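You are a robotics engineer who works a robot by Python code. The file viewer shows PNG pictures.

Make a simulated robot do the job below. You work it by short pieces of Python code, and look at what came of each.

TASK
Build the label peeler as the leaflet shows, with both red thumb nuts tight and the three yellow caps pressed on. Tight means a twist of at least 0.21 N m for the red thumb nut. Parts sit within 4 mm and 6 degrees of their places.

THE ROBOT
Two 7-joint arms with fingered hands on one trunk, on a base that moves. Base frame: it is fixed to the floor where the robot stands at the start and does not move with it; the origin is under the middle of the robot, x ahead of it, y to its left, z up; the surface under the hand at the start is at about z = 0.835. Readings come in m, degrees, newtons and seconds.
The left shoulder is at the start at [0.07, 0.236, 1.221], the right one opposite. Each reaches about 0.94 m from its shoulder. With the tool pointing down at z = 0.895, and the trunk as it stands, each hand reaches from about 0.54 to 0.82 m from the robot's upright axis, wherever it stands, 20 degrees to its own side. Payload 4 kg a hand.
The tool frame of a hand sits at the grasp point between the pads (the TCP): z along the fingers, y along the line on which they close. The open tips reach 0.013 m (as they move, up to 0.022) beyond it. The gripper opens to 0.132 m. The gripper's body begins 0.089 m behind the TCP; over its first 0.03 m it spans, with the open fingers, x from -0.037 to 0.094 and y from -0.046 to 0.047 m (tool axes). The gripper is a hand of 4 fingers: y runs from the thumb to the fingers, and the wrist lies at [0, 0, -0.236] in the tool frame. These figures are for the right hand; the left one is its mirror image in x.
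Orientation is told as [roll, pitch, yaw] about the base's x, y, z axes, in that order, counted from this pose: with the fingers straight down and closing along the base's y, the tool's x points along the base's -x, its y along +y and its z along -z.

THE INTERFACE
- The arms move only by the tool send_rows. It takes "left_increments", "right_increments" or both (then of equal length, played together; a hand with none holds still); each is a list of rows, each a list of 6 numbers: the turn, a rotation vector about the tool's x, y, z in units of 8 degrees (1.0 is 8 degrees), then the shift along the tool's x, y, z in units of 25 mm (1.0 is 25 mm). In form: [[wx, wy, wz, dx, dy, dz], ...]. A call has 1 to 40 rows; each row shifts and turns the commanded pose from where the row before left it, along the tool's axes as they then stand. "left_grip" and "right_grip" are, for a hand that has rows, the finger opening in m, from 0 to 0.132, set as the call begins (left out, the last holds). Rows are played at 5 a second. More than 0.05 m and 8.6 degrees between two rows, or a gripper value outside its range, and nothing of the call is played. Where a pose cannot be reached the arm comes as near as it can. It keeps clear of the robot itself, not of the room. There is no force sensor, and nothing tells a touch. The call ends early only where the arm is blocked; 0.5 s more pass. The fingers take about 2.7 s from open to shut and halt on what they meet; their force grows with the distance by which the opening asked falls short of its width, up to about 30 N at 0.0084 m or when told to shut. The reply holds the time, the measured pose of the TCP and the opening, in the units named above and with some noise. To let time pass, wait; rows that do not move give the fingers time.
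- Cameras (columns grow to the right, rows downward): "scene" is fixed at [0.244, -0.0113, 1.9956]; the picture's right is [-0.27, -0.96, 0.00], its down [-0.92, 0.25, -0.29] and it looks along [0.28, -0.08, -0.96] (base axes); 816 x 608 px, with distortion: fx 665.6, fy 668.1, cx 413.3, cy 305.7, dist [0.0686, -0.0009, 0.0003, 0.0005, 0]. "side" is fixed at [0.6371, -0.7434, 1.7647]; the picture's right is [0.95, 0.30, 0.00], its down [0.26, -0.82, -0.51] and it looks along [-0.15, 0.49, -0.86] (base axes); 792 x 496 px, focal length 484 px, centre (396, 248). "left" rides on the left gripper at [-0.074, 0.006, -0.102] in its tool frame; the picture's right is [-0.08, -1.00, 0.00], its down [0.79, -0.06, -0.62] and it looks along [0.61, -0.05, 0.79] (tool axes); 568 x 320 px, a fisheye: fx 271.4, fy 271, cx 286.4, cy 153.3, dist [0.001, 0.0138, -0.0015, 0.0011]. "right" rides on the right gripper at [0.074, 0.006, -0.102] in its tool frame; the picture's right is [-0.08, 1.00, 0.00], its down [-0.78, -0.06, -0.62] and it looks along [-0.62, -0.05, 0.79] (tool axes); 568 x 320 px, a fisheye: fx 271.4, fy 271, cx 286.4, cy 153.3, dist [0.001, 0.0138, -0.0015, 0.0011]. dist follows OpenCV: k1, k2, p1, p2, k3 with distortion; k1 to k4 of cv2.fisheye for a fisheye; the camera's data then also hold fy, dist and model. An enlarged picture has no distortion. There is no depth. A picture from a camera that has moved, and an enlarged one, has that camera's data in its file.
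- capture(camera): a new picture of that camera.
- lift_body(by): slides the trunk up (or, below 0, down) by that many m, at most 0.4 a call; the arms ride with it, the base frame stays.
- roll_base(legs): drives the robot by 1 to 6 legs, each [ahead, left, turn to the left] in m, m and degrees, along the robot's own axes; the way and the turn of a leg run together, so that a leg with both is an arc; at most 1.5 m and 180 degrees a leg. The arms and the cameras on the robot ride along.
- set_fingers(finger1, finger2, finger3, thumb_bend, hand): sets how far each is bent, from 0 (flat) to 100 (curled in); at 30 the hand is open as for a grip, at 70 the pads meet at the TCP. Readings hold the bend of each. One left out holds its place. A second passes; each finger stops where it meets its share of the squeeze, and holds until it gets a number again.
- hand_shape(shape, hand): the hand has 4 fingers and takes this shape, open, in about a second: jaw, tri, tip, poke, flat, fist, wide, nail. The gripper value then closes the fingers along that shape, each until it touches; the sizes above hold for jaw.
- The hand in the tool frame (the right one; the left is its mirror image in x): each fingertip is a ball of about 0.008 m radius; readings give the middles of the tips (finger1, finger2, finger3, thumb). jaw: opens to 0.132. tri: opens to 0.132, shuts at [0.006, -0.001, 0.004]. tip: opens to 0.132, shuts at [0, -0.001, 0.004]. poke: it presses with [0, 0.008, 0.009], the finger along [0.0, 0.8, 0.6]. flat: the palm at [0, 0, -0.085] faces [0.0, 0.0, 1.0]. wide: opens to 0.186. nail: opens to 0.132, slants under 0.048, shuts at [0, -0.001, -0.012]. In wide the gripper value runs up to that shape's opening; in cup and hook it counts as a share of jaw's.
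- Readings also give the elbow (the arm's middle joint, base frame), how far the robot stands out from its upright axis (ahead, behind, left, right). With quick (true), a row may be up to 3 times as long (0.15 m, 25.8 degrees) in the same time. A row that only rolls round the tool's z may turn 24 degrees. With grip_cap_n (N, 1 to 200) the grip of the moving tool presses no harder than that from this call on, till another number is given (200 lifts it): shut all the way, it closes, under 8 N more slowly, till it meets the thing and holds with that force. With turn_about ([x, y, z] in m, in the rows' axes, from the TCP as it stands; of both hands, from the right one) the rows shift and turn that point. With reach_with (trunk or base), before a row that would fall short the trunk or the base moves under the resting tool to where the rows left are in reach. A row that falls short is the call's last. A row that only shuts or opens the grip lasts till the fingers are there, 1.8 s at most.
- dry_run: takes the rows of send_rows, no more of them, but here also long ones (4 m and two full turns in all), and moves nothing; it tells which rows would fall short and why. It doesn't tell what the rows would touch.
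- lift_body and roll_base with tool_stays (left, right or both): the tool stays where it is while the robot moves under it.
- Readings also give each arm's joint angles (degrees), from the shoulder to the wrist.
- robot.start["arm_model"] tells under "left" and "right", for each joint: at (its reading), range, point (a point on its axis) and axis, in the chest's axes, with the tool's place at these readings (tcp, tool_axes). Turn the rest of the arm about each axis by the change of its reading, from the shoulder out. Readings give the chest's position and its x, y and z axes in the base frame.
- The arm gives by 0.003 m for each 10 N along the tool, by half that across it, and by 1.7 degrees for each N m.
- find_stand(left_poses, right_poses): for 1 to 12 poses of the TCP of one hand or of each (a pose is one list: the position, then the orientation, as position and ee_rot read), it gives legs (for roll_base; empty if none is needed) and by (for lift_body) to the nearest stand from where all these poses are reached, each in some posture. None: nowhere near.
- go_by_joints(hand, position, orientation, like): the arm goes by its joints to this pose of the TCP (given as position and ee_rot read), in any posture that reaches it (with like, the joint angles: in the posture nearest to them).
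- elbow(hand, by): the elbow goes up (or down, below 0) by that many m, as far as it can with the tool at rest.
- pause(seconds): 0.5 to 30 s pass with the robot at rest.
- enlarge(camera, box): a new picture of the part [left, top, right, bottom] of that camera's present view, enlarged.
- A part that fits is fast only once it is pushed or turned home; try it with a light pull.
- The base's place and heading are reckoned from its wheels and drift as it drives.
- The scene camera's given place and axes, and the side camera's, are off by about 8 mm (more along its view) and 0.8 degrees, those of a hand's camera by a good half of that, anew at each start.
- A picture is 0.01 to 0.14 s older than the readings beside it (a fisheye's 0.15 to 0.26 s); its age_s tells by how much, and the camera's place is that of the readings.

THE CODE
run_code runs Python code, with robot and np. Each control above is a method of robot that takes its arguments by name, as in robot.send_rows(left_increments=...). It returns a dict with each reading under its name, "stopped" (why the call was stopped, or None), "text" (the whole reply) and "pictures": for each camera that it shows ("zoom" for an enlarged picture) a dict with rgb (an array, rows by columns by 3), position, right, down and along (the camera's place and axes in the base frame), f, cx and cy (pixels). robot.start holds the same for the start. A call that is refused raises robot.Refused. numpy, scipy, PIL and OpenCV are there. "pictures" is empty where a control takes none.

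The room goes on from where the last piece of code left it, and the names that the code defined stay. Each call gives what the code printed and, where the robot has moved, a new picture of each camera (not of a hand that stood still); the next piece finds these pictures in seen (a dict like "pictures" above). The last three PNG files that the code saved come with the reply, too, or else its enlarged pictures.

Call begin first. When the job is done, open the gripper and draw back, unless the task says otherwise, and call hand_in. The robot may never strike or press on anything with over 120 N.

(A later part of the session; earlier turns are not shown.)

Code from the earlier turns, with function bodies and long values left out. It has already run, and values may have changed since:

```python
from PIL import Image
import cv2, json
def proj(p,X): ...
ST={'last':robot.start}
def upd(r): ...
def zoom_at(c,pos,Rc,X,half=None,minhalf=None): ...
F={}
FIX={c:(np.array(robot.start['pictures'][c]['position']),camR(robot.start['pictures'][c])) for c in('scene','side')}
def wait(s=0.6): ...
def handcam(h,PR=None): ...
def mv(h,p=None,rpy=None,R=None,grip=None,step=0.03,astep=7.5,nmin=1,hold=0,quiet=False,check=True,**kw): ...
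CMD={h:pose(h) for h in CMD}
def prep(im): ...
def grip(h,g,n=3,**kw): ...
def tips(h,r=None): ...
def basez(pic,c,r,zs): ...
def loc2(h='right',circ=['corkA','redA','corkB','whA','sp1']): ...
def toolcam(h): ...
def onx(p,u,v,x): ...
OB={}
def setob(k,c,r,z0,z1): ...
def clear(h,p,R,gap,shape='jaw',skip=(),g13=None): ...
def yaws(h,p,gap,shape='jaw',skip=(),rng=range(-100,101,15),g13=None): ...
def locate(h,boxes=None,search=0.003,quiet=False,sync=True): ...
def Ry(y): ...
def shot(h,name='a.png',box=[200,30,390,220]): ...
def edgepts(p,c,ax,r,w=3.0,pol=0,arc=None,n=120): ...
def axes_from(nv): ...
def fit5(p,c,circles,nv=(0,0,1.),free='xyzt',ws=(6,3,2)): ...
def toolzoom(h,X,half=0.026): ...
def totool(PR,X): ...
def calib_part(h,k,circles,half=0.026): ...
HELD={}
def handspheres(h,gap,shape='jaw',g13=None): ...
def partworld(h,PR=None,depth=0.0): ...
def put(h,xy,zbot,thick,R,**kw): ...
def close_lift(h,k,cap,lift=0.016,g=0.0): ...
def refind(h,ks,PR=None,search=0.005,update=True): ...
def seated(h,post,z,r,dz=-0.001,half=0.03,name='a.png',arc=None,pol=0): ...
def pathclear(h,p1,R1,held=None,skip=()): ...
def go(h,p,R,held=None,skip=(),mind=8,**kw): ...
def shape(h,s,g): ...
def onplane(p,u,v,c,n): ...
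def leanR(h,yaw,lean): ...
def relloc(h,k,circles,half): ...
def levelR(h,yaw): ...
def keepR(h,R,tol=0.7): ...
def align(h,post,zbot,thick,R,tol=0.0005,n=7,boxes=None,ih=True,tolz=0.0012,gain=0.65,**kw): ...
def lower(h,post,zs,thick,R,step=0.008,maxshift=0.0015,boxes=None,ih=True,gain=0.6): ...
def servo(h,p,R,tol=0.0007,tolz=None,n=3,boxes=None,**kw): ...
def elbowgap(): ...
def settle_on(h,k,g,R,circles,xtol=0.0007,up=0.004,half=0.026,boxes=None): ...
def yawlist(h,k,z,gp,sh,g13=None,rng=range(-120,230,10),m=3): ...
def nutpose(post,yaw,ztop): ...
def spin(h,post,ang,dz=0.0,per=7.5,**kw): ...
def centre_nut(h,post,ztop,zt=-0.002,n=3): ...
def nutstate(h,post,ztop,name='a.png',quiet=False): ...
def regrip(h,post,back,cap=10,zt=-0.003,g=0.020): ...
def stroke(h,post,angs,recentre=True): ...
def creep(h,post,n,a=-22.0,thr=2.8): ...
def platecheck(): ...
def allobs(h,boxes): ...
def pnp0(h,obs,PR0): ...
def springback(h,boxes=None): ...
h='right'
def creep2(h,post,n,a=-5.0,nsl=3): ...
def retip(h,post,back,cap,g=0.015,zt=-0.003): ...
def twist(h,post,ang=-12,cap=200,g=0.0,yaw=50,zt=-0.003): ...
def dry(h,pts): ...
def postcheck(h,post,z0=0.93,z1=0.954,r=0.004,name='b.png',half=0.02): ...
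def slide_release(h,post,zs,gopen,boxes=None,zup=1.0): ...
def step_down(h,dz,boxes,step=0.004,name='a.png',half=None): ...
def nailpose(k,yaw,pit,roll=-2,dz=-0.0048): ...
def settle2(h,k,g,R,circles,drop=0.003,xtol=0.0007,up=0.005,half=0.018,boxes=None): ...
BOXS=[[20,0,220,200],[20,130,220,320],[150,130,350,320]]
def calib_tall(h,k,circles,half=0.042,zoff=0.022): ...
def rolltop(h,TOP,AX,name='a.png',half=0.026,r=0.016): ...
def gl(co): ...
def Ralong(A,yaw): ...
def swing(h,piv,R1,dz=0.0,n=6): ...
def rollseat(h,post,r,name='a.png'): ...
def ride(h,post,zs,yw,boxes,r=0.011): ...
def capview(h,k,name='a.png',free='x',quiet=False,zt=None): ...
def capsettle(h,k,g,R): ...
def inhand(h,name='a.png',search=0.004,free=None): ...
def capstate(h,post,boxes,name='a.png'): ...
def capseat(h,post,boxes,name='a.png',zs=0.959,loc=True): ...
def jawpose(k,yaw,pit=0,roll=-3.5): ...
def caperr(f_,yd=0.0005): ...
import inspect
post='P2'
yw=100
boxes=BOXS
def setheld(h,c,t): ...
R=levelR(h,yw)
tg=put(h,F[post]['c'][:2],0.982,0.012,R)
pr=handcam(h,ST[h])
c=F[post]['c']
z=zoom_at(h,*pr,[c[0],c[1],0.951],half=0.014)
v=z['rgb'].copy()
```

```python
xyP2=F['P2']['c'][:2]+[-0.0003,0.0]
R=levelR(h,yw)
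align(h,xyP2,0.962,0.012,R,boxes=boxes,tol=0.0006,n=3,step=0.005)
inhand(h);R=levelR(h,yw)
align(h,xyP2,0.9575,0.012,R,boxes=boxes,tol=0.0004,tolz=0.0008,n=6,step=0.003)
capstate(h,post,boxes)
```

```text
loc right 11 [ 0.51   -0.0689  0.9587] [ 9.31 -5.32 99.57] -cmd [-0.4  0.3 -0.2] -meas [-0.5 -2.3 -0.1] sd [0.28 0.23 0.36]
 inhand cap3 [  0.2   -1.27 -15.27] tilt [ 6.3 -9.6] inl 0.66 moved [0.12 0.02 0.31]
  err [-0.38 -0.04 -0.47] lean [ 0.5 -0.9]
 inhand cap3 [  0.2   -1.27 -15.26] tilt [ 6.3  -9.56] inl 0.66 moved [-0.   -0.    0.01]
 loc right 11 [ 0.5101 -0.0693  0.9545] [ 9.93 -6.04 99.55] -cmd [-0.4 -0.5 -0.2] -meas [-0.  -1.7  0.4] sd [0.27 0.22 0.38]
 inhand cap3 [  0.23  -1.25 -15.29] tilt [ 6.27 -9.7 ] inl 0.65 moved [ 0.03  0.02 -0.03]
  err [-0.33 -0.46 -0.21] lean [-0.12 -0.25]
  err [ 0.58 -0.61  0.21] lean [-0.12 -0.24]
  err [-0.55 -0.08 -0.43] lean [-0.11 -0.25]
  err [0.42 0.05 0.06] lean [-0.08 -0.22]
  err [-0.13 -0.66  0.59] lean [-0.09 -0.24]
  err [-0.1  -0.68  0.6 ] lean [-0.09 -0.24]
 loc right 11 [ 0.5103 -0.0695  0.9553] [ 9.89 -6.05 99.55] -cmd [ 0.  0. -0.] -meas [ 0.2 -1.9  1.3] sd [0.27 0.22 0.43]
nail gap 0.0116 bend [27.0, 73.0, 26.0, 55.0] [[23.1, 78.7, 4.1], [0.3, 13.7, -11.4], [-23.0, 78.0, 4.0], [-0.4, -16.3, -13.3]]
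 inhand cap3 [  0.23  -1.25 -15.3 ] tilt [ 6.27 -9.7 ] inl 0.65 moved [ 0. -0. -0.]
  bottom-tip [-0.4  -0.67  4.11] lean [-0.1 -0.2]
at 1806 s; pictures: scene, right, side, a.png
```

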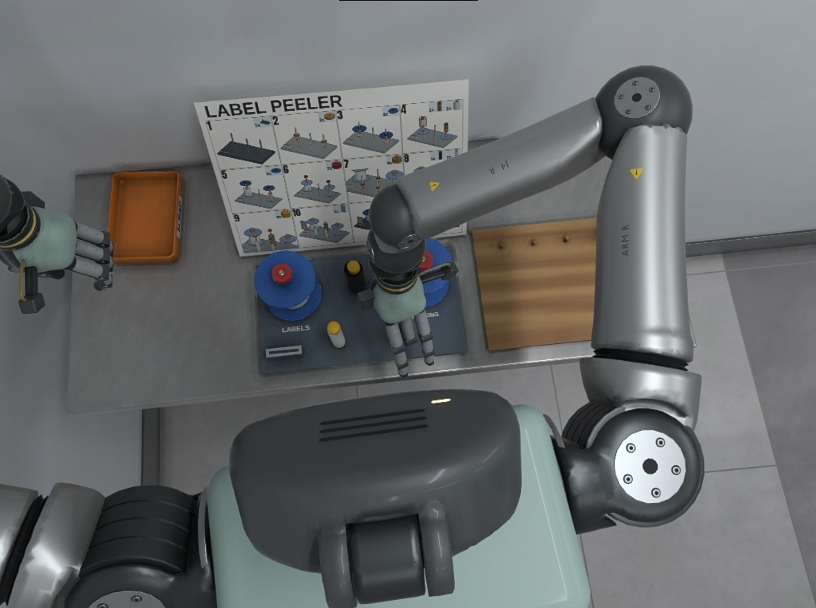

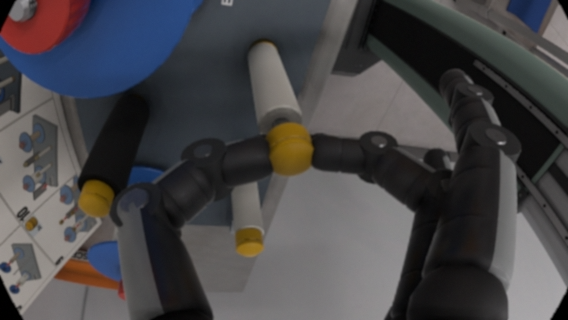

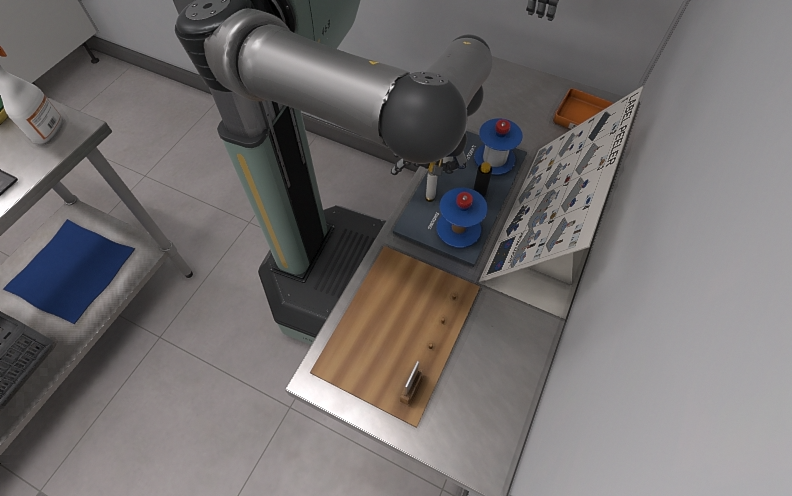

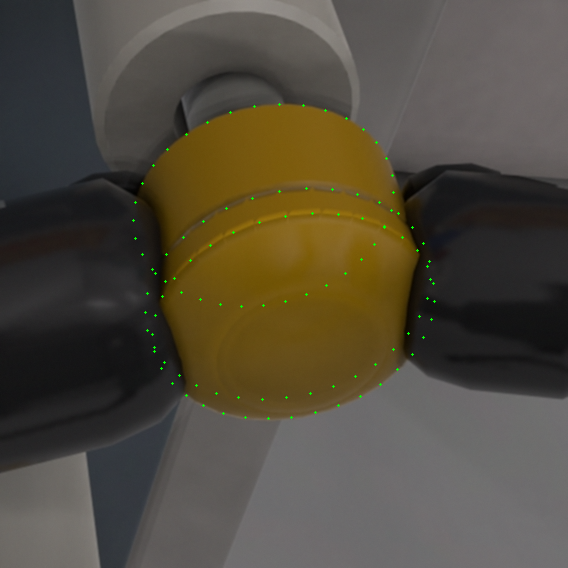

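```python
mv(h,CMD[h][0]+[0,0.0002,-0.002],step=0.001,quiet=True);wait();capstate(h,post,boxes,'b.png')
e=partworld(h,ST[h],0.012)[:2]-(xyP2+[0,-0.0003]);print(e*1000)
mv(h,CMD[h][0]+[-0.6*e[0],-0.6*e[1],-0.0025],step=0.001,quiet=True);wait();capstate(h,post,boxes)
```

```text
loc right 11 [ 0.5105 -0.068   0.9529] [ 9.91 -6.05 99.55] -cmd [ 0.2  1.3 -0.5] -meas [-0.2 -2.1  0.8] sd [0.27 0.22 0.4 ]
nail gap 0.0117 bend [27.0, 73.0, 26.0, 55.0] [[23.1, 78.7, 4.1], [-0.6, 11.9, -11.4], [-23.0, 78.0, 4.0], [-0.4, -16.6, -12.3]]
 inhand cap3 [  0.23  -1.51 -15.38] tilt [ 6.27 -9.07] inl 0.69 moved [ 0.   -0.26 -0.08]
  bottom-tip [-0.05  0.85  1.69] lean [-0.7 -0.3]
[0.2502 1.1545]
 loc right 11 [ 0.5099 -0.0686  0.9504] [ 9.92 -6.05 99.55] -cmd [-0.5  0.1  0. ] -meas [ 0.6 -1.2  1.4] sd [0.28 0.22 0.42]
nail gap 0.0104 bend [27.0, 73.0, 26.0, 56.0] [[23.1, 78.7, 4.1], [0.5, 10.6, -13.0], [-23.0, 78.0, 4.0], [0.6, -15.9, -13.1]]
 inhand cap3 [  0.64  -1.92 -15.98] tilt [ 5.58 -9.55] inl 0.55 moved [ 0.41 -0.41 -0.6 ]
  bottom-tip [-0.03  0.03 -0.31] lean [-0.4  0.4]
at 1809 s; pictures: scene, right, side, b.png, a.png
```

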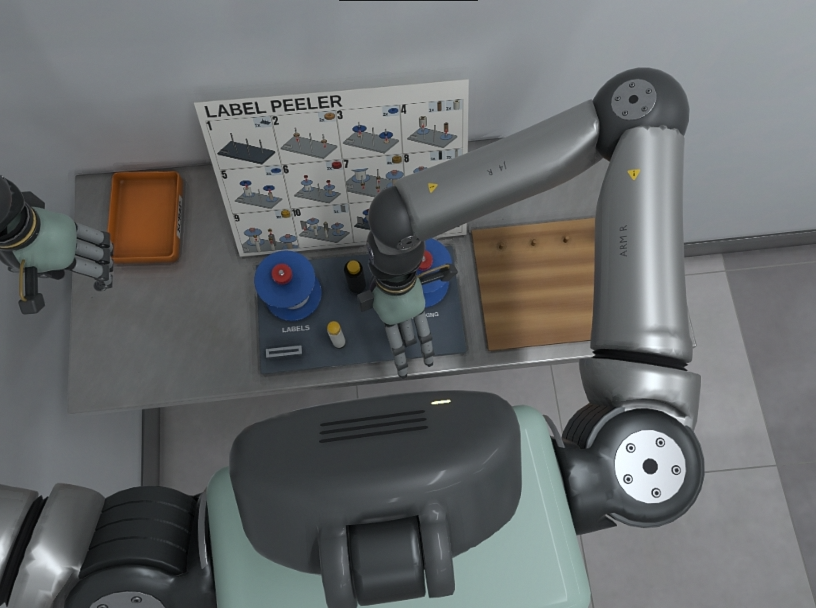

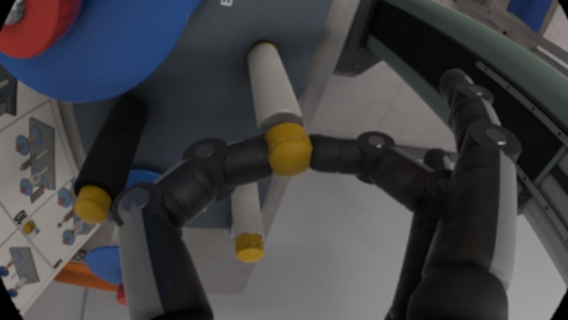

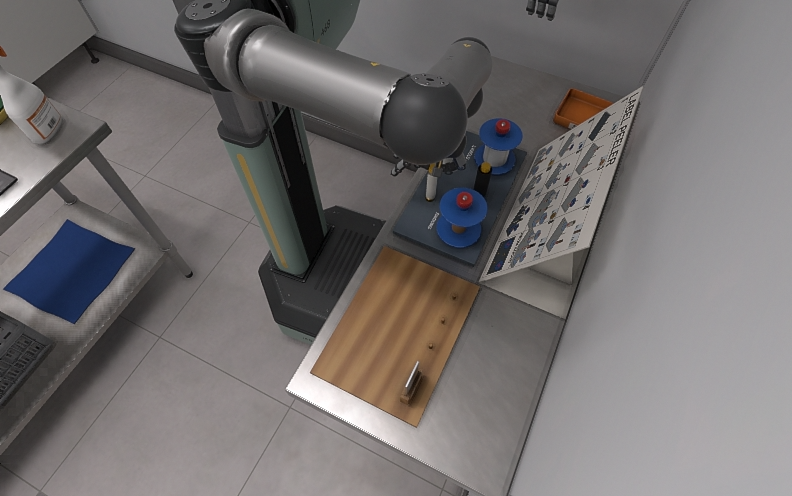

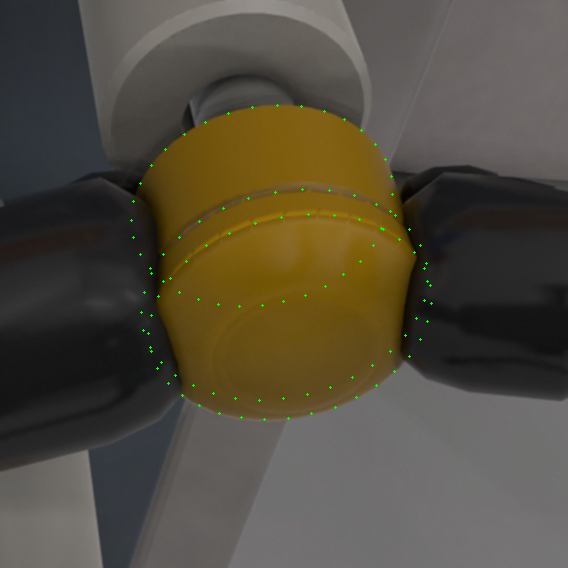

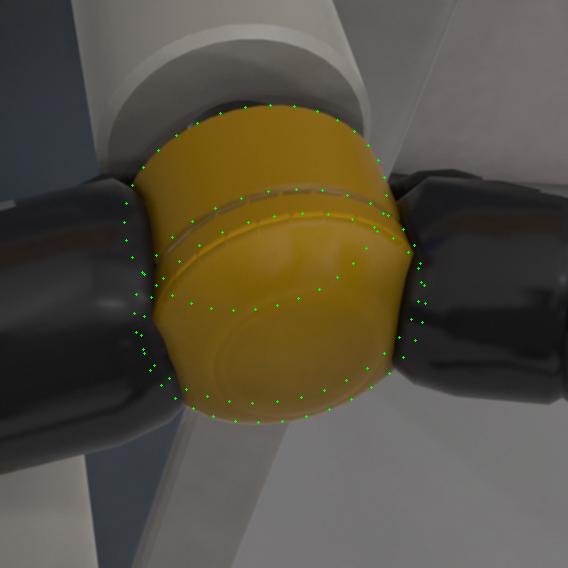

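```python
mv(h,CMD[h][0]+[0,0,-0.003],step=0.001,quiet=True);wait();capstate(h,post,boxes)
```

```text
loc right 11 [ 0.5107 -0.0689  0.9466] [ 9.91 -6.04 99.53] -cmd [ 0.8 -0.3 -0.8] -meas [-0.5 -2.6  0.7] sd [0.29 0.23 0.39]
nail gap 0.009 bend [27.0, 74.0, 26.0, 89.0] [[23.1, 78.7, 4.1], [0.0, 9.8, -11.7], [-23.0, 78.0, 4.0], [-0.2, -15.2, -13.2]]
 inhand cap3 [  0.51  -1.73 -18.06] tilt [ 4.64 -3.51] inl 0.69 moved [-0.14  0.19 -2.08]
  bottom-tip [-0.29 -0.39 -1.97] lean [-6.5  0.3]
at 1811 s; pictures: scene, right, side, a.png
```

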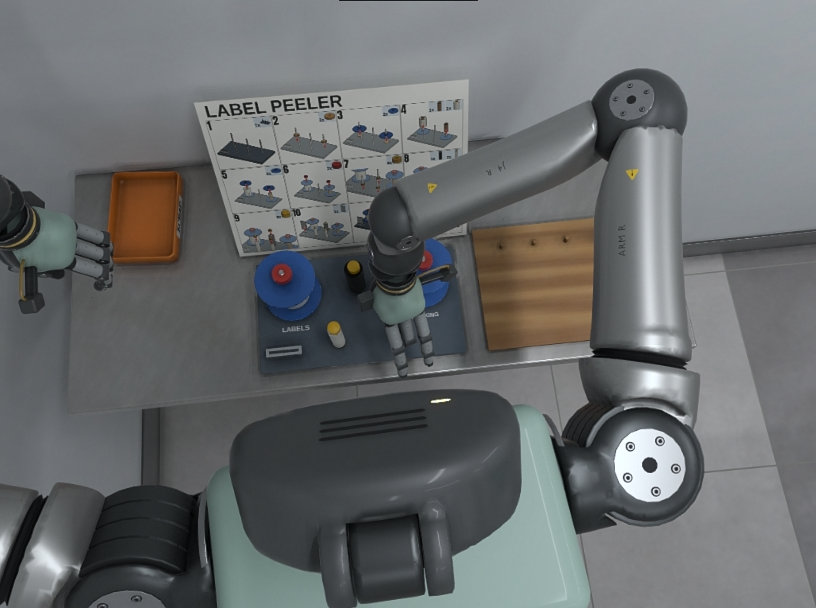

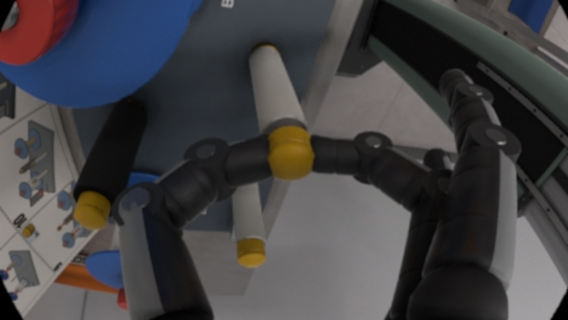

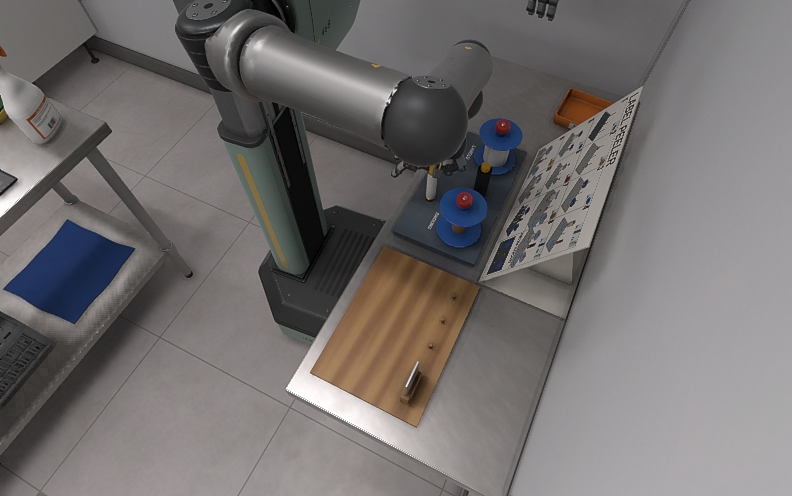

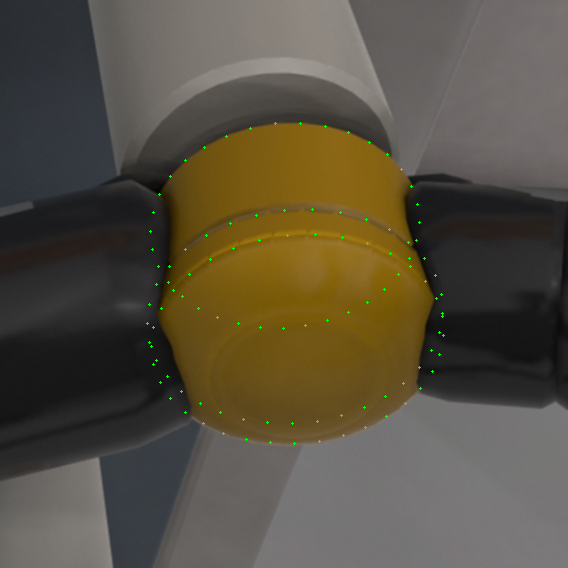

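```python
mv(h,CMD[h][0]+[-0.0009,0.0002,-0.0012],step=0.001,quiet=True);wait();capstate(h,post,boxes);inhand(h)
```

```text
loc right 11 [ 0.5103 -0.0688  0.9457] [ 9.92 -6.06 99.56] -cmd [ 0.5 -0.1  0.3] -meas [-0.5 -1.9  0.8] sd [0.28 0.22 0.39]
nail gap 0.0089 bend [27.0, 74.0, 26.0, 89.0] [[23.1, 78.7, 4.1], [0.0, 9.8, -11.7], [-23.0, 78.0, 4.0], [-0.2, -15.2, -13.2]]
 inhand cap3 [  0.49  -1.75 -18.2 ] tilt [ 4.92 -3.86] inl 0.69 moved [-0.02 -0.03 -0.14]
  bottom-tip [-0.6  -0.34 -2.78] lean [-6.1  0.1]
 inhand cap3 [  0.5   -1.74 -18.22] tilt [ 4.93 -3.85] inl 0.68 moved [ 0.02  0.01 -0.02]
at 1812 s; pictures: scene, side, a.png
```

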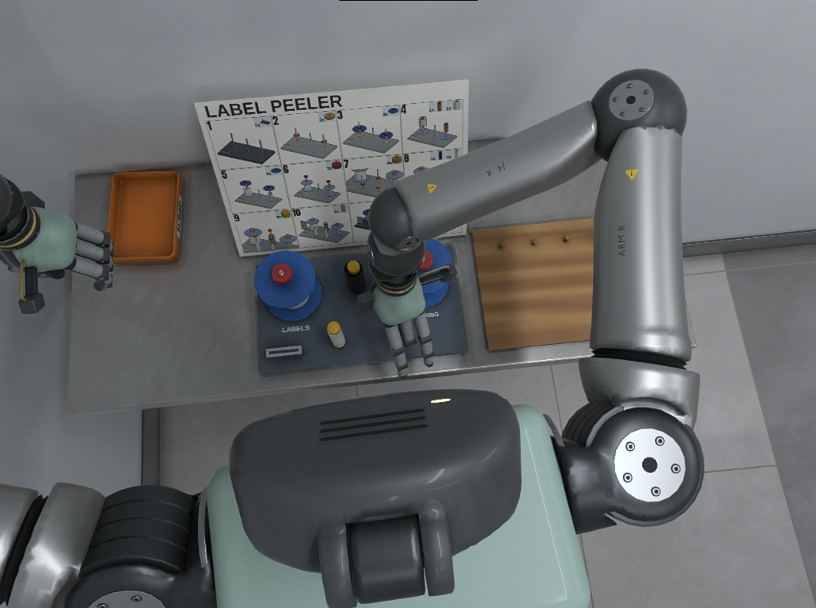

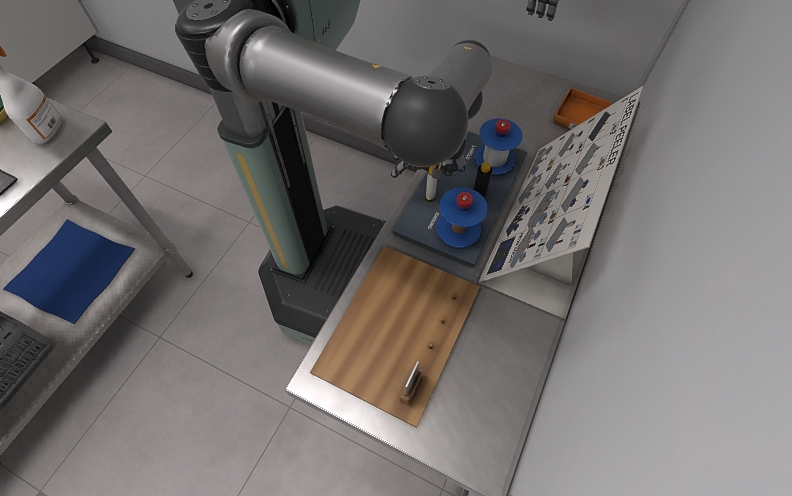

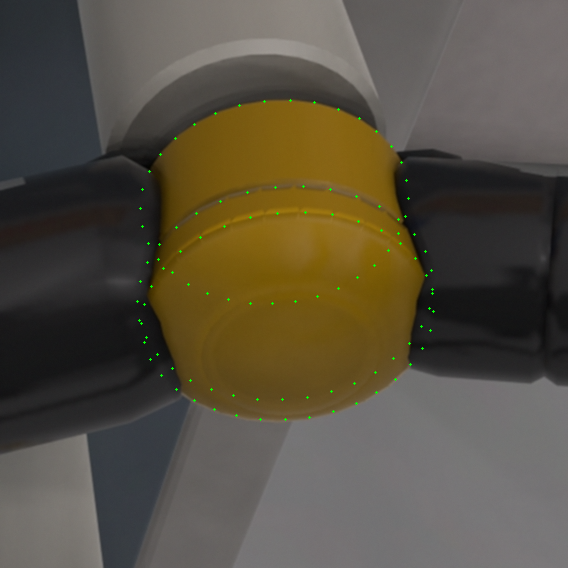

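```python
mv(h,CMD[h][0]+[-0.0003,0.0,-0.0015],step=0.001,quiet=True);wait();capstate(h,post,boxes,'b.png')
grip(h,0.021,1,grip_cap_n=3);wait(1.0);capstate(h,post,boxes);inhand(h)
```

```text
loc right 11 [ 0.5099 -0.0684  0.9453] [ 9.99 -6.03 99.52] -cmd [-0.1  0.4  1.2] -meas [ 0.2 -1.4 -0.5] sd [0.27 0.21 0.36]
nail gap 0.0089 bend [27.0, 74.0, 26.0, 89.0] [[23.1, 78.7, 4.1], [0.0, 9.8, -11.7], [-23.0, 78.0, 4.0], [-0.2, -15.2, -13.2]]
 inhand cap3 [  0.23  -1.97 -17.91] tilt [ 4.88 -2.22] inl 0.63 moved [-0.27 -0.23  0.31]
  bottom-tip [-1.21  0.35 -3.34] lean [-7.8 -0.2]
 loc right 12 [ 0.51   -0.0683  0.9447] [ 9.89 -6.04 99.55] -cmd [ 0.1  0.1 -0.6] -meas [ 0.4 -1.3 -1. ] sd [0.24 0.21 0.25]
nail gap 0.0214 bend [1.0, 70.0, 3.0, 52.0] [[22.8, 102.1, -10.8], [-0.3, 18.5, -10.9], [-22.8, 100.6, -10.7], [0.1, -21.0, -13.1]]
 inhand cap3 [ -0.15  -1.88 -17.56] tilt [ 4.64 -2.08] inl 0.29 moved [-0.38  0.09  0.35]
  bottom-tip [-1.35  0.86 -4.23] lean [-7.9  0. ]
 inhand cap3 [  0.39  -1.63 -17.95] tilt [ 3.94 -3.39] inl 0.27 moved [ 0.54  0.25 -0.38]
at 1816 s; pictures: scene, right, side, b.png, a.png
```

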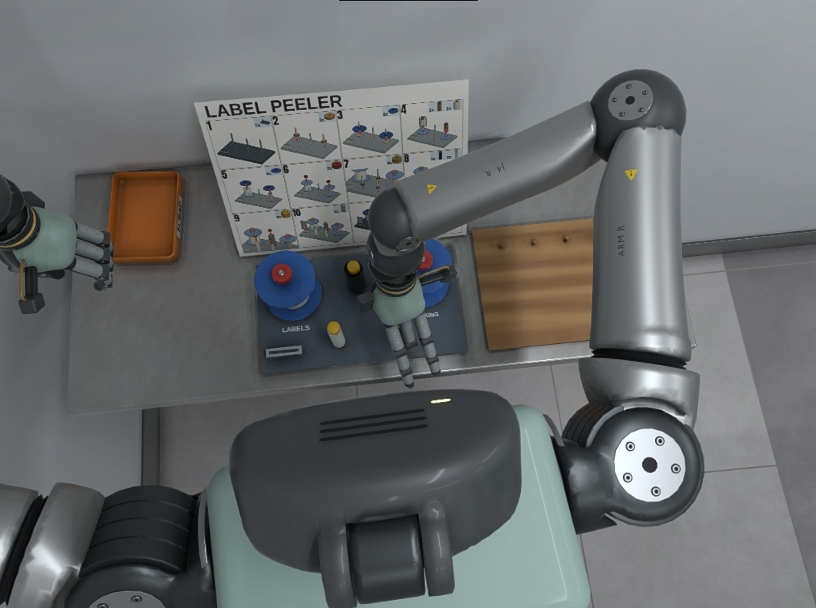

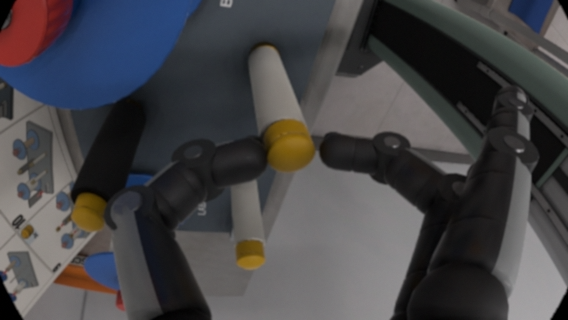

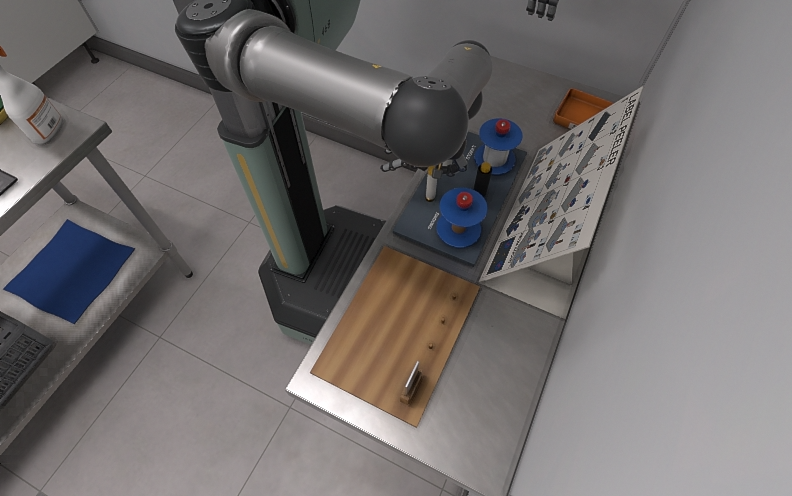

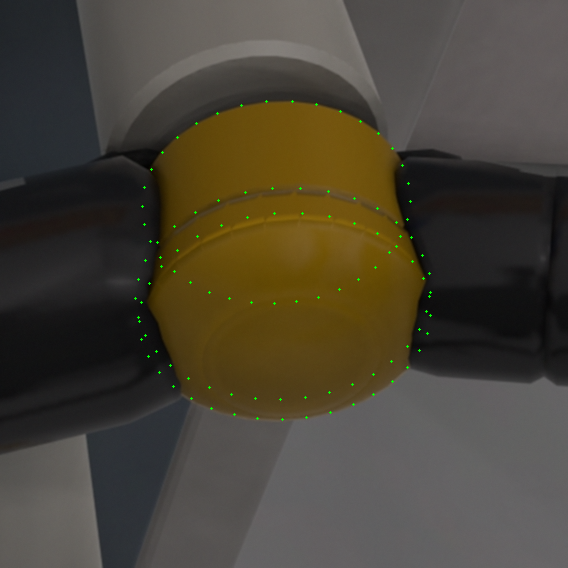

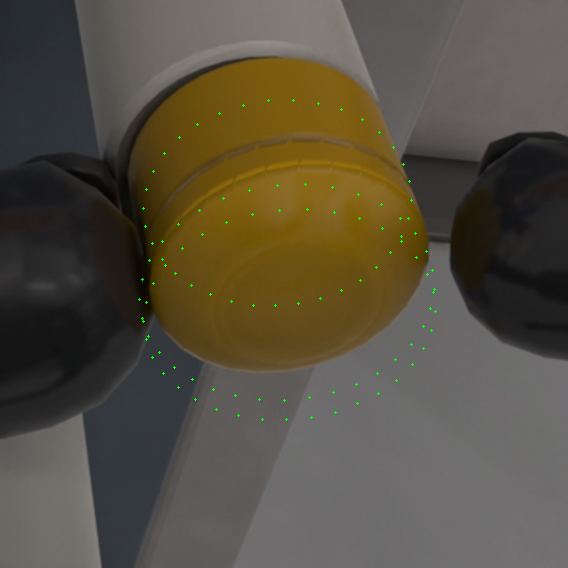

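```python
grip(h,0.032,1);wait(0.5)
capseat(h,post,boxes,'b.png',zs=0.958)
mv(h,CMD[h][0]+[0,0,0.03],step=0.008,quiet=True);wait()
R=Ry(100);mv(h,[*F['P2']['c'][:2],0.975],R=R,step=0.008,quiet=True);wait()
capseat(h,post,boxes,zs=0.958)
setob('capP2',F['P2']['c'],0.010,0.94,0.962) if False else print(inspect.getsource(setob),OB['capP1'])
```

```text
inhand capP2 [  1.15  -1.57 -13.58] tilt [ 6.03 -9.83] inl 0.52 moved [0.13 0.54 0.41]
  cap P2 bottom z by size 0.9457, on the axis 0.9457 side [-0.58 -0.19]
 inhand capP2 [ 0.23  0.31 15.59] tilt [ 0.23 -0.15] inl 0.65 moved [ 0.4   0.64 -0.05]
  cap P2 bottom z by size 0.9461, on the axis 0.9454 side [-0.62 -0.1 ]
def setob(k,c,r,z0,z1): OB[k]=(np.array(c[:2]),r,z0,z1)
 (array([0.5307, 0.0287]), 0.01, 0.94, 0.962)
at 1821 s; pictures: scene, right, side, b.png, a.png
```

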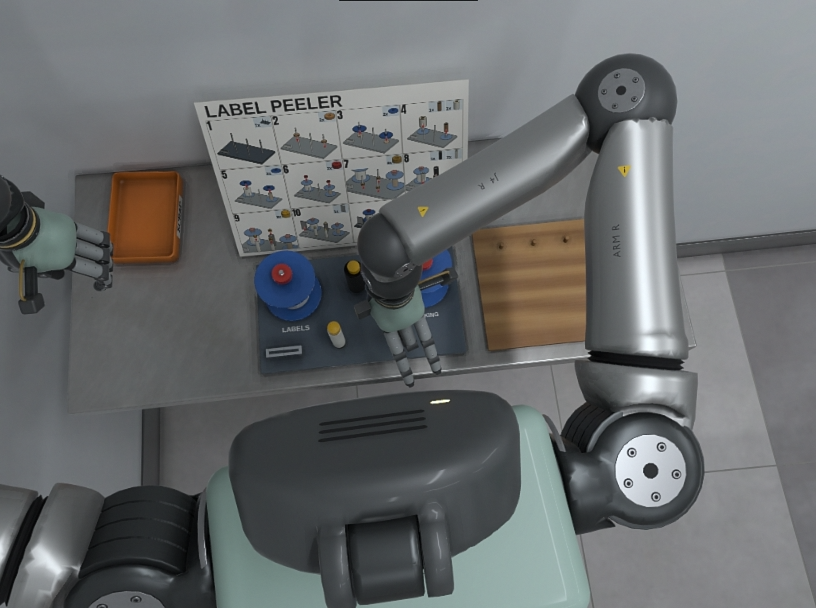

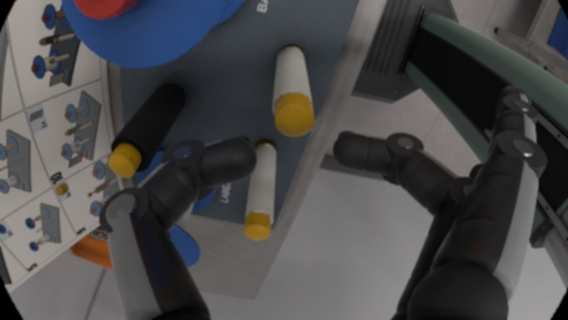

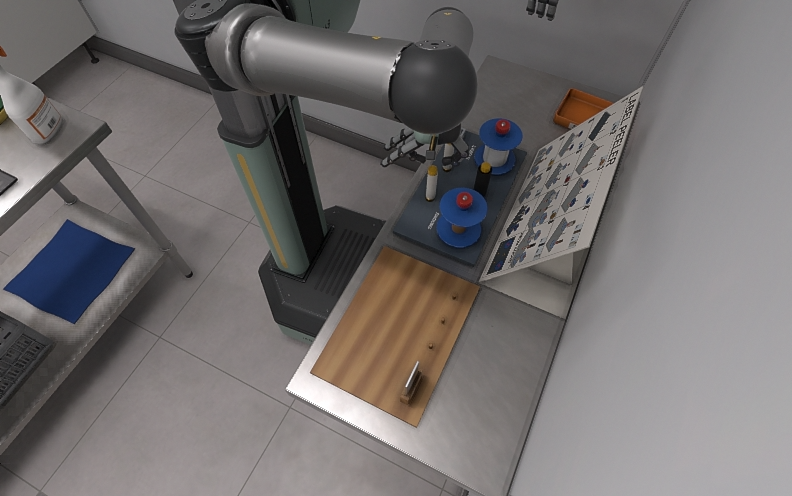

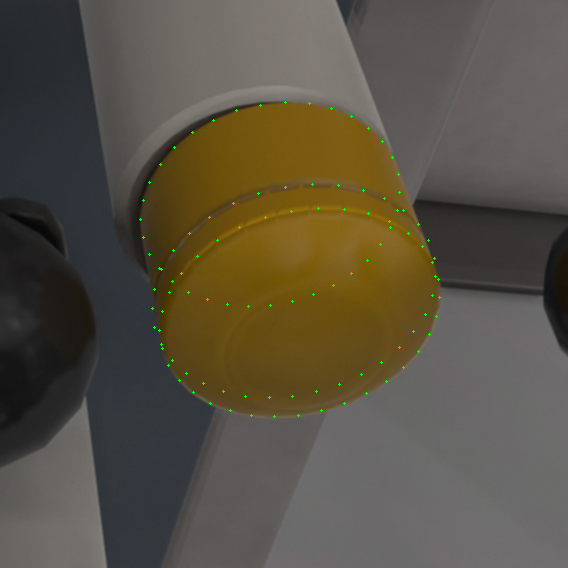

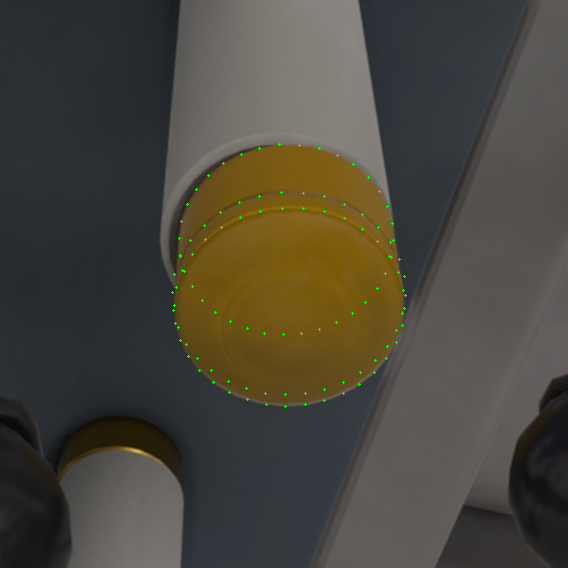

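```python
setob('capP2',F['P2']['c'],0.010,0.94,0.962)
mv(h,[*F['P2']['c'][:2],1.01],step=0.012,quiet=True);wait()
r=robot.hand_shape(shape='poke',hand='right');print(r['text'])
```

```text
t: 1824.1
left_position: [0.6598, 0.3407, 1.1106]
left_ee_rot: [0.2, 0.3, 170.0]
left_finger_gap: 0.041
left_shape: jaw
left_bend: [58.0, 58.0, 58.0, 58.0]
left_fingertips: [[-0.0232, 0.0273, 0.004], [-0.0008, 0.0284, 0.0053], [0.0234, 0.0282, 0.0051], [0.0006, -0.0292, 0.0033]]
left_joint angles: [136.7, 59.2, -132.0, 113.1, -81.0, 19.9, 41.0]
left_elbow: [0.424, 0.5104, 1.4554]
right_position: [0.5145, -0.0689, 1.0087]
right_ee_rot: [0.2, -0.2, 100.0]
right_finger_gap: 0.0001
right_shape: poke
right_bend: [80.0, 80.0, 80.0, 34.0]
right_fingertips: [[0.0238, 0.0094, -0.03], [-0.0001, 0.0099, -0.0311], [-0.0226, 0.0089, -0.0292], [0.0001, 0.0061, 0.0031]]
right_joint angles: [110.2, 17.4, -110.1, 130.5, -67.0, 6.0, 6.8]
right_elbow: [0.5384, -0.3313, 1.4308]
trunk travel left (down, up): [-0.802, 0.138]
robot x, y, heading: [0.1675, 0.0077, -4.1]
stands out: [0.522, 0.288, 0.606, 0.387]
chest position: [0.1722, 0.0076, 1.3218]
chest axes: [[0.9976, -0.0695, -0.0032], [0.0695, 0.9976, -0.0012], [0.0033, 0.001, 1.0]]
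at 1824 s; pictures: scene, right, side
```

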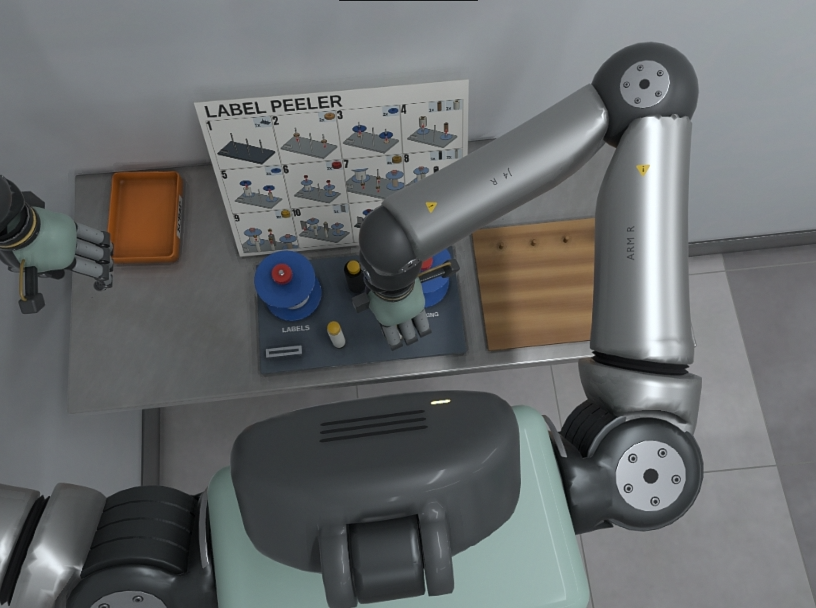

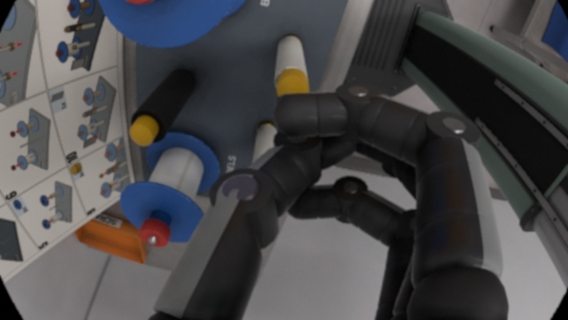

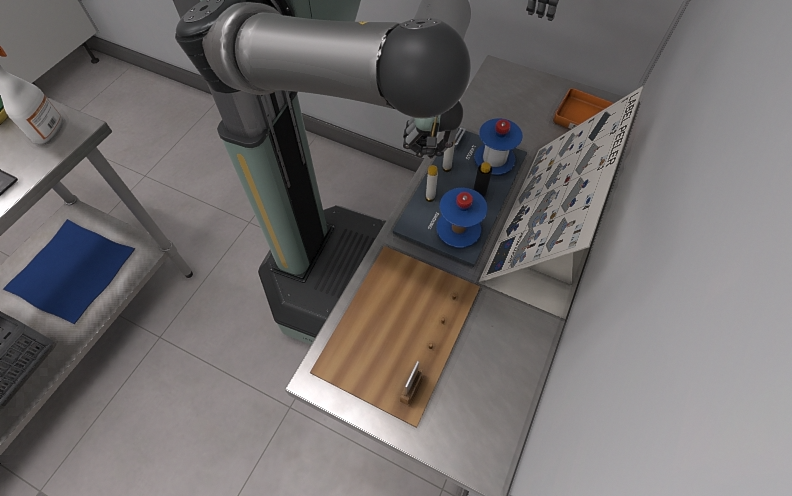

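```python
upd(r)
def avgpose(h,n=3):
    P=[];T=[]
    for i in range(n):
        wait(0.5);P.append(ST['last'][h+'_position']);T.append(ST['last'][h+'_fingertips'])
    return np.mean(P,0),np.mean(T,0)
def presscap(h,post,yaw,boxes,Fmax=25,xy=None,ztop=0.960,maxtravel=0.024,bias=-0.001):
    R=Ry(yaw);xy=F[post]['c'][:2] if xy is None else xy
    _,T=avgpose(h);th=T[3]+[0,bias*-1,0]
    tgt=lambda z:np.array([xy[0],xy[1],z])-R@th
    mv(h,tgt(ztop+0.0095+0.012),R=R,step=0.01,quiet=True);wait();locate(h,boxes)
    for i in range(3):
        mv(h,tgt(ztop+0.0095+0.003),quiet=True,step=0.004);wait();PR=locate(h,boxes)
        if np.linalg.norm((PR[0]-tgt(ztop+0.0125))[:2])<0.0008: break
    p0,T0=avgpose(h);off=CMD[h][0]-p0;c0=CMD[h][0].copy();tr=0
    while tr<maxtravel:
        mv(h,CMD[h][0]+[0,0,-0.002],quiet=True,step=0.002);tr+=0.002
        p,T=avgpose(h,2);f=(p+off-CMD[h][0])*1000;tw=p+off+R@T[3]
        print(' travel %.0f give'%(tr*1000),f.round(1),'F~%.0f'%(f[2]/0.3),'thumb',(T[3]*1000).round(1),'ball rel',((tw-[xy[0],xy[1],ztop])*1000).round(1),ST['last'][h+'_bend'])
        if f[2]/0.3>Fmax or np.linalg.norm(tw[:2]-xy)>0.0045: break
    return c0
c0=presscap(h,'P2',100,BOXS,Fmax=12,xy=xyP2,maxtravel=0.012)
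```

```text
loc right 15 [ 0.5152 -0.0692  0.9854] [ -0.2    0.04 100.09] -cmd [-0.7  1.  -0.2] -meas [-0.2 -1.1  0.2] sd [0.19 0.23 0.35]
 loc right 16 [ 0.5155 -0.0712  0.9765] [ -0.2    0.04 100.09] -cmd [-0.4 -1.  -0.1] -meas [ 0.2 -0.8  0.1] sd [0.18 0.2  0.33]
 loc right 16 [ 0.5165 -0.0713  0.9769] [ -0.21   0.03 100.08] -cmd [ 0.6 -1.1  0.3] -meas [-0.1 -1.2  0.2] sd [0.18 0.2  0.33]
 loc right 16 [ 0.5161 -0.0691  0.9772] [ -0.21   0.02 100.1 ] -cmd [0.2 1.1 0.6] -meas [-0.6 -0.1  0.1] sd [0.18 0.2  0.33]
 travel 2 give [ 0.8 -0.2  0.4] F~1 thumb [-0.2  0.8  3.2] ball rel [ 1.6  0.7 12.5] [81.0, 81.0, 81.0, 34.0]
 travel 4 give [1.7 0.1 2.6] F~9 thumb [0.7 0.8 3.8] ball rel [ 2.6  0.1 12. ] [81.0, 81.0, 81.0, 34.0]
 travel 6 give [1.6 0.  4.6] F~15 thumb [-0.1 -0.6  3. ] ball rel [ 3.9  1.1 12.8] [81.0, 81.0, 81.0, 34.0]
at 1837 s; pictures: scene, right, side, 4949_zoom.png, 4950_zoom.png, 4951_zoom.png
```

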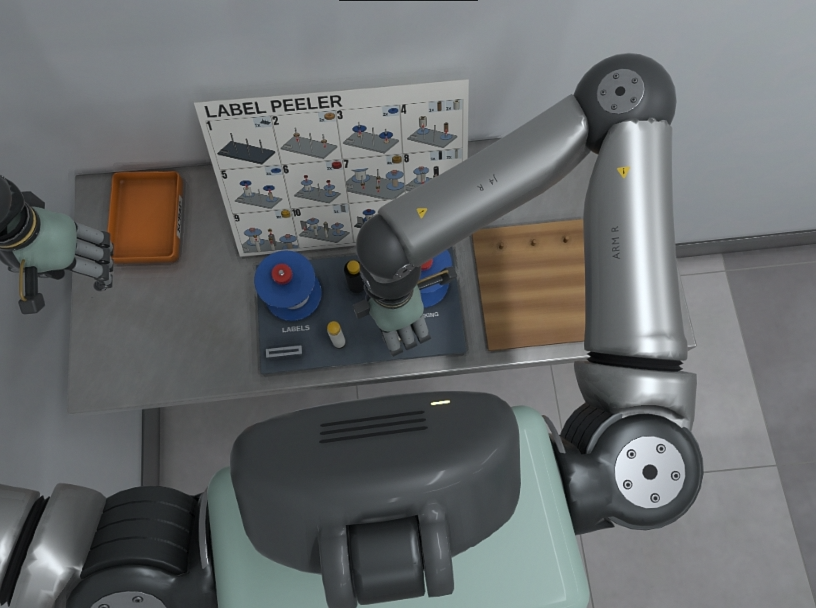

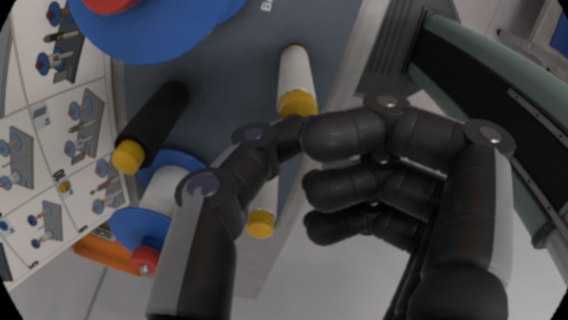

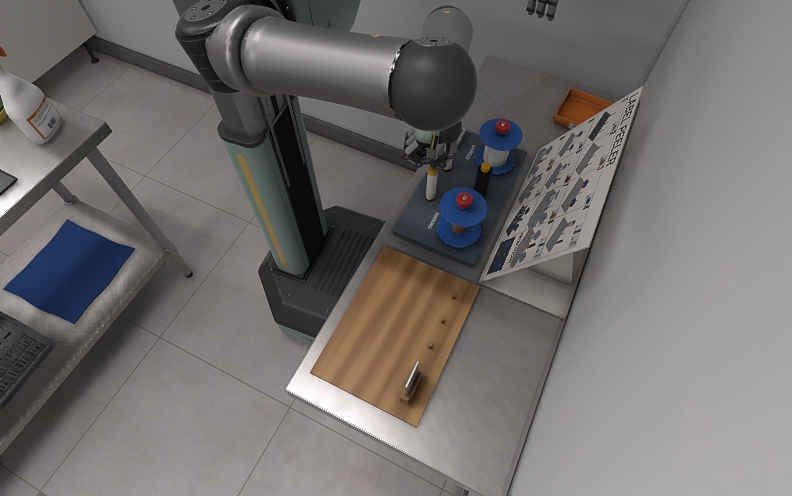

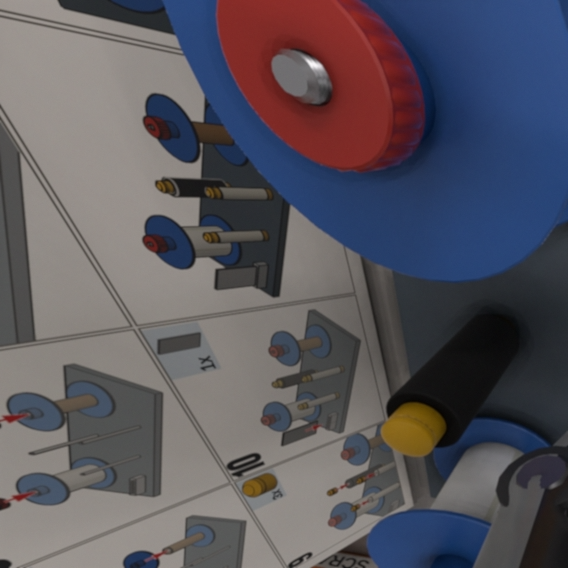

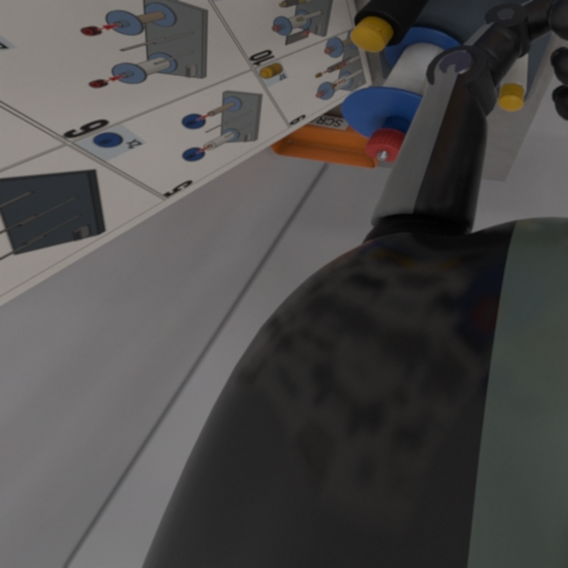

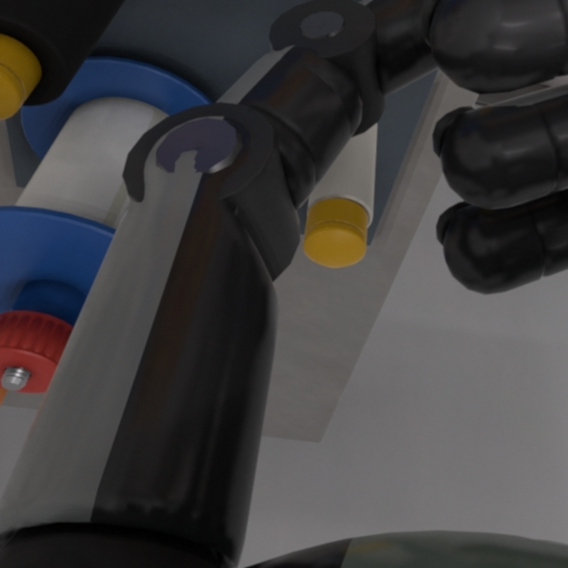

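```python
mv(h,CMD[h][0]+[0,0,0.012],step=0.004,quiet=True);wait()
def presscap(h,post,yaw,boxes,Fmax=25,xy=None,zc=0.9725,maxtravel=0.018,shift=(0,0)):
    R=Ry(yaw);xy=F[post]['c'][:2] if xy is None else xy
    _,T=avgpose(h);th=T[3]
    tgt=lambda z:np.array([xy[0]+shift[0],xy[1]+shift[1],z])-R@th
    mv(h,tgt(zc+0.008),R=R,step=0.01,quiet=True);wait();locate(h,boxes)
    for i in range(3):
        tg=tgt(zc+0.003);tg[:2]=CMD[h][0][:2]+0.7*(tg-CMD[h][0])[:2]
        mv(h,tg,quiet=True,step=0.004);wait();PR=locate(h,boxes)
        if np.linalg.norm((PR[0]-tgt(zc))[:2])<0.001: break
    p0,T0=avgpose(h);off=CMD[h][0]-p0;c0=CMD[h][0].copy();tr=0
    while tr<maxtravel:
        mv(h,CMD[h][0]+[0,0,-0.002],quiet=True,step=0.002);tr+=0.002
        p,T=avgpose(h,2);f=(p+off-CMD[h][0])*1000;tw=p+off+R@T[3]
        print(' travel %.0f give'%(tr*1000),f.round(1),'F~%.0f'%(f[2]/0.3),'thumb',(T[3]*1000).round(1),'ball rel',((tw-[xy[0],xy[1],zc])*1000).round(1),ST['last'][h+'_bend'])
        if f[2]/0.3>Fmax or np.linalg.norm(tw[:2]-xy)>0.005: break
    z=zoom_at('side',*FIX['side'],F[post]['c'],half=0.04);Image.fromarray(z['rgb']).save('b.png')
    mv(h,c0+[0,0,0.004],step=0.004,quiet=True);wait()
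    return c0
c0=presscap(h,'P2',100,BOXS,Fmax=28,xy=xyP2,shift=(-0.0015,0))
```

```text
loc right 15 [ 0.5125 -0.07    0.9837] [ -0.21   0.04 100.08] -cmd [-0.6  0.1 -0.9] -meas [-0.4 -0.8  0.1] sd [0.2  0.23 0.35]
 loc right 15 [ 0.5126 -0.0697  0.979 ] [ -0.2    0.05 100.08] -cmd [-0.3  0.3 -0.6] -meas [-0.3 -0.8  0.1] sd [0.2  0.23 0.34]
 travel 2 give [-1.  -2.1  0. ] F~0 thumb [-0.1  0.1  4.1] ball rel [-3.  -1.8  0.4] [81.0, 81.0, 81.0, 34.0]
 travel 4 give [1.  0.1 0.4] F~1 thumb [-0.1  0.1  4.1] ball rel [-1.   0.4 -1.2] [81.0, 81.0, 81.0, 34.0]
 travel 6 give [ 1.5 -0.2  2. ] F~7 thumb [-0.4  0.6  2.4] ball rel [-1.1  0.3  0. ] [81.0, 81.0, 81.0, 34.0]
 travel 8 give [1.7 0.6 3.6] F~12 thumb [-0.6  1.5  2.4] ball rel [-1.7  1.2 -0.3] [81.0, 81.0, 81.0, 34.0]
 travel 10 give [1.9 0.9 5.1] F~17 thumb [-0.6  1.5  2.4] ball rel [-1.5  1.5 -0.9] [81.0, 81.0, 81.0, 34.0]
 travel 12 give [1.8 0.1 8.1] F~27 thumb [0.7 0.9 2.5] ball rel [-0.9 -0.5  0.1] [81.0, 81.0, 81.0, 34.0]
 travel 14 give [1.8 1.  7.8] F~26 thumb [0.1 0.5 2.3] ball rel [-0.6  1.1 -2.1] [81.0, 81.0, 81.0, 35.0]
 travel 16 give [ 3.3  1.  11.1] F~37 thumb [-0.1  1.7  1.9] ball rel [-0.3  1.  -0.4] [81.0, 81.0, 81.0, 34.0]
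at 1859 s; pictures: scene, right, side, b.png
```

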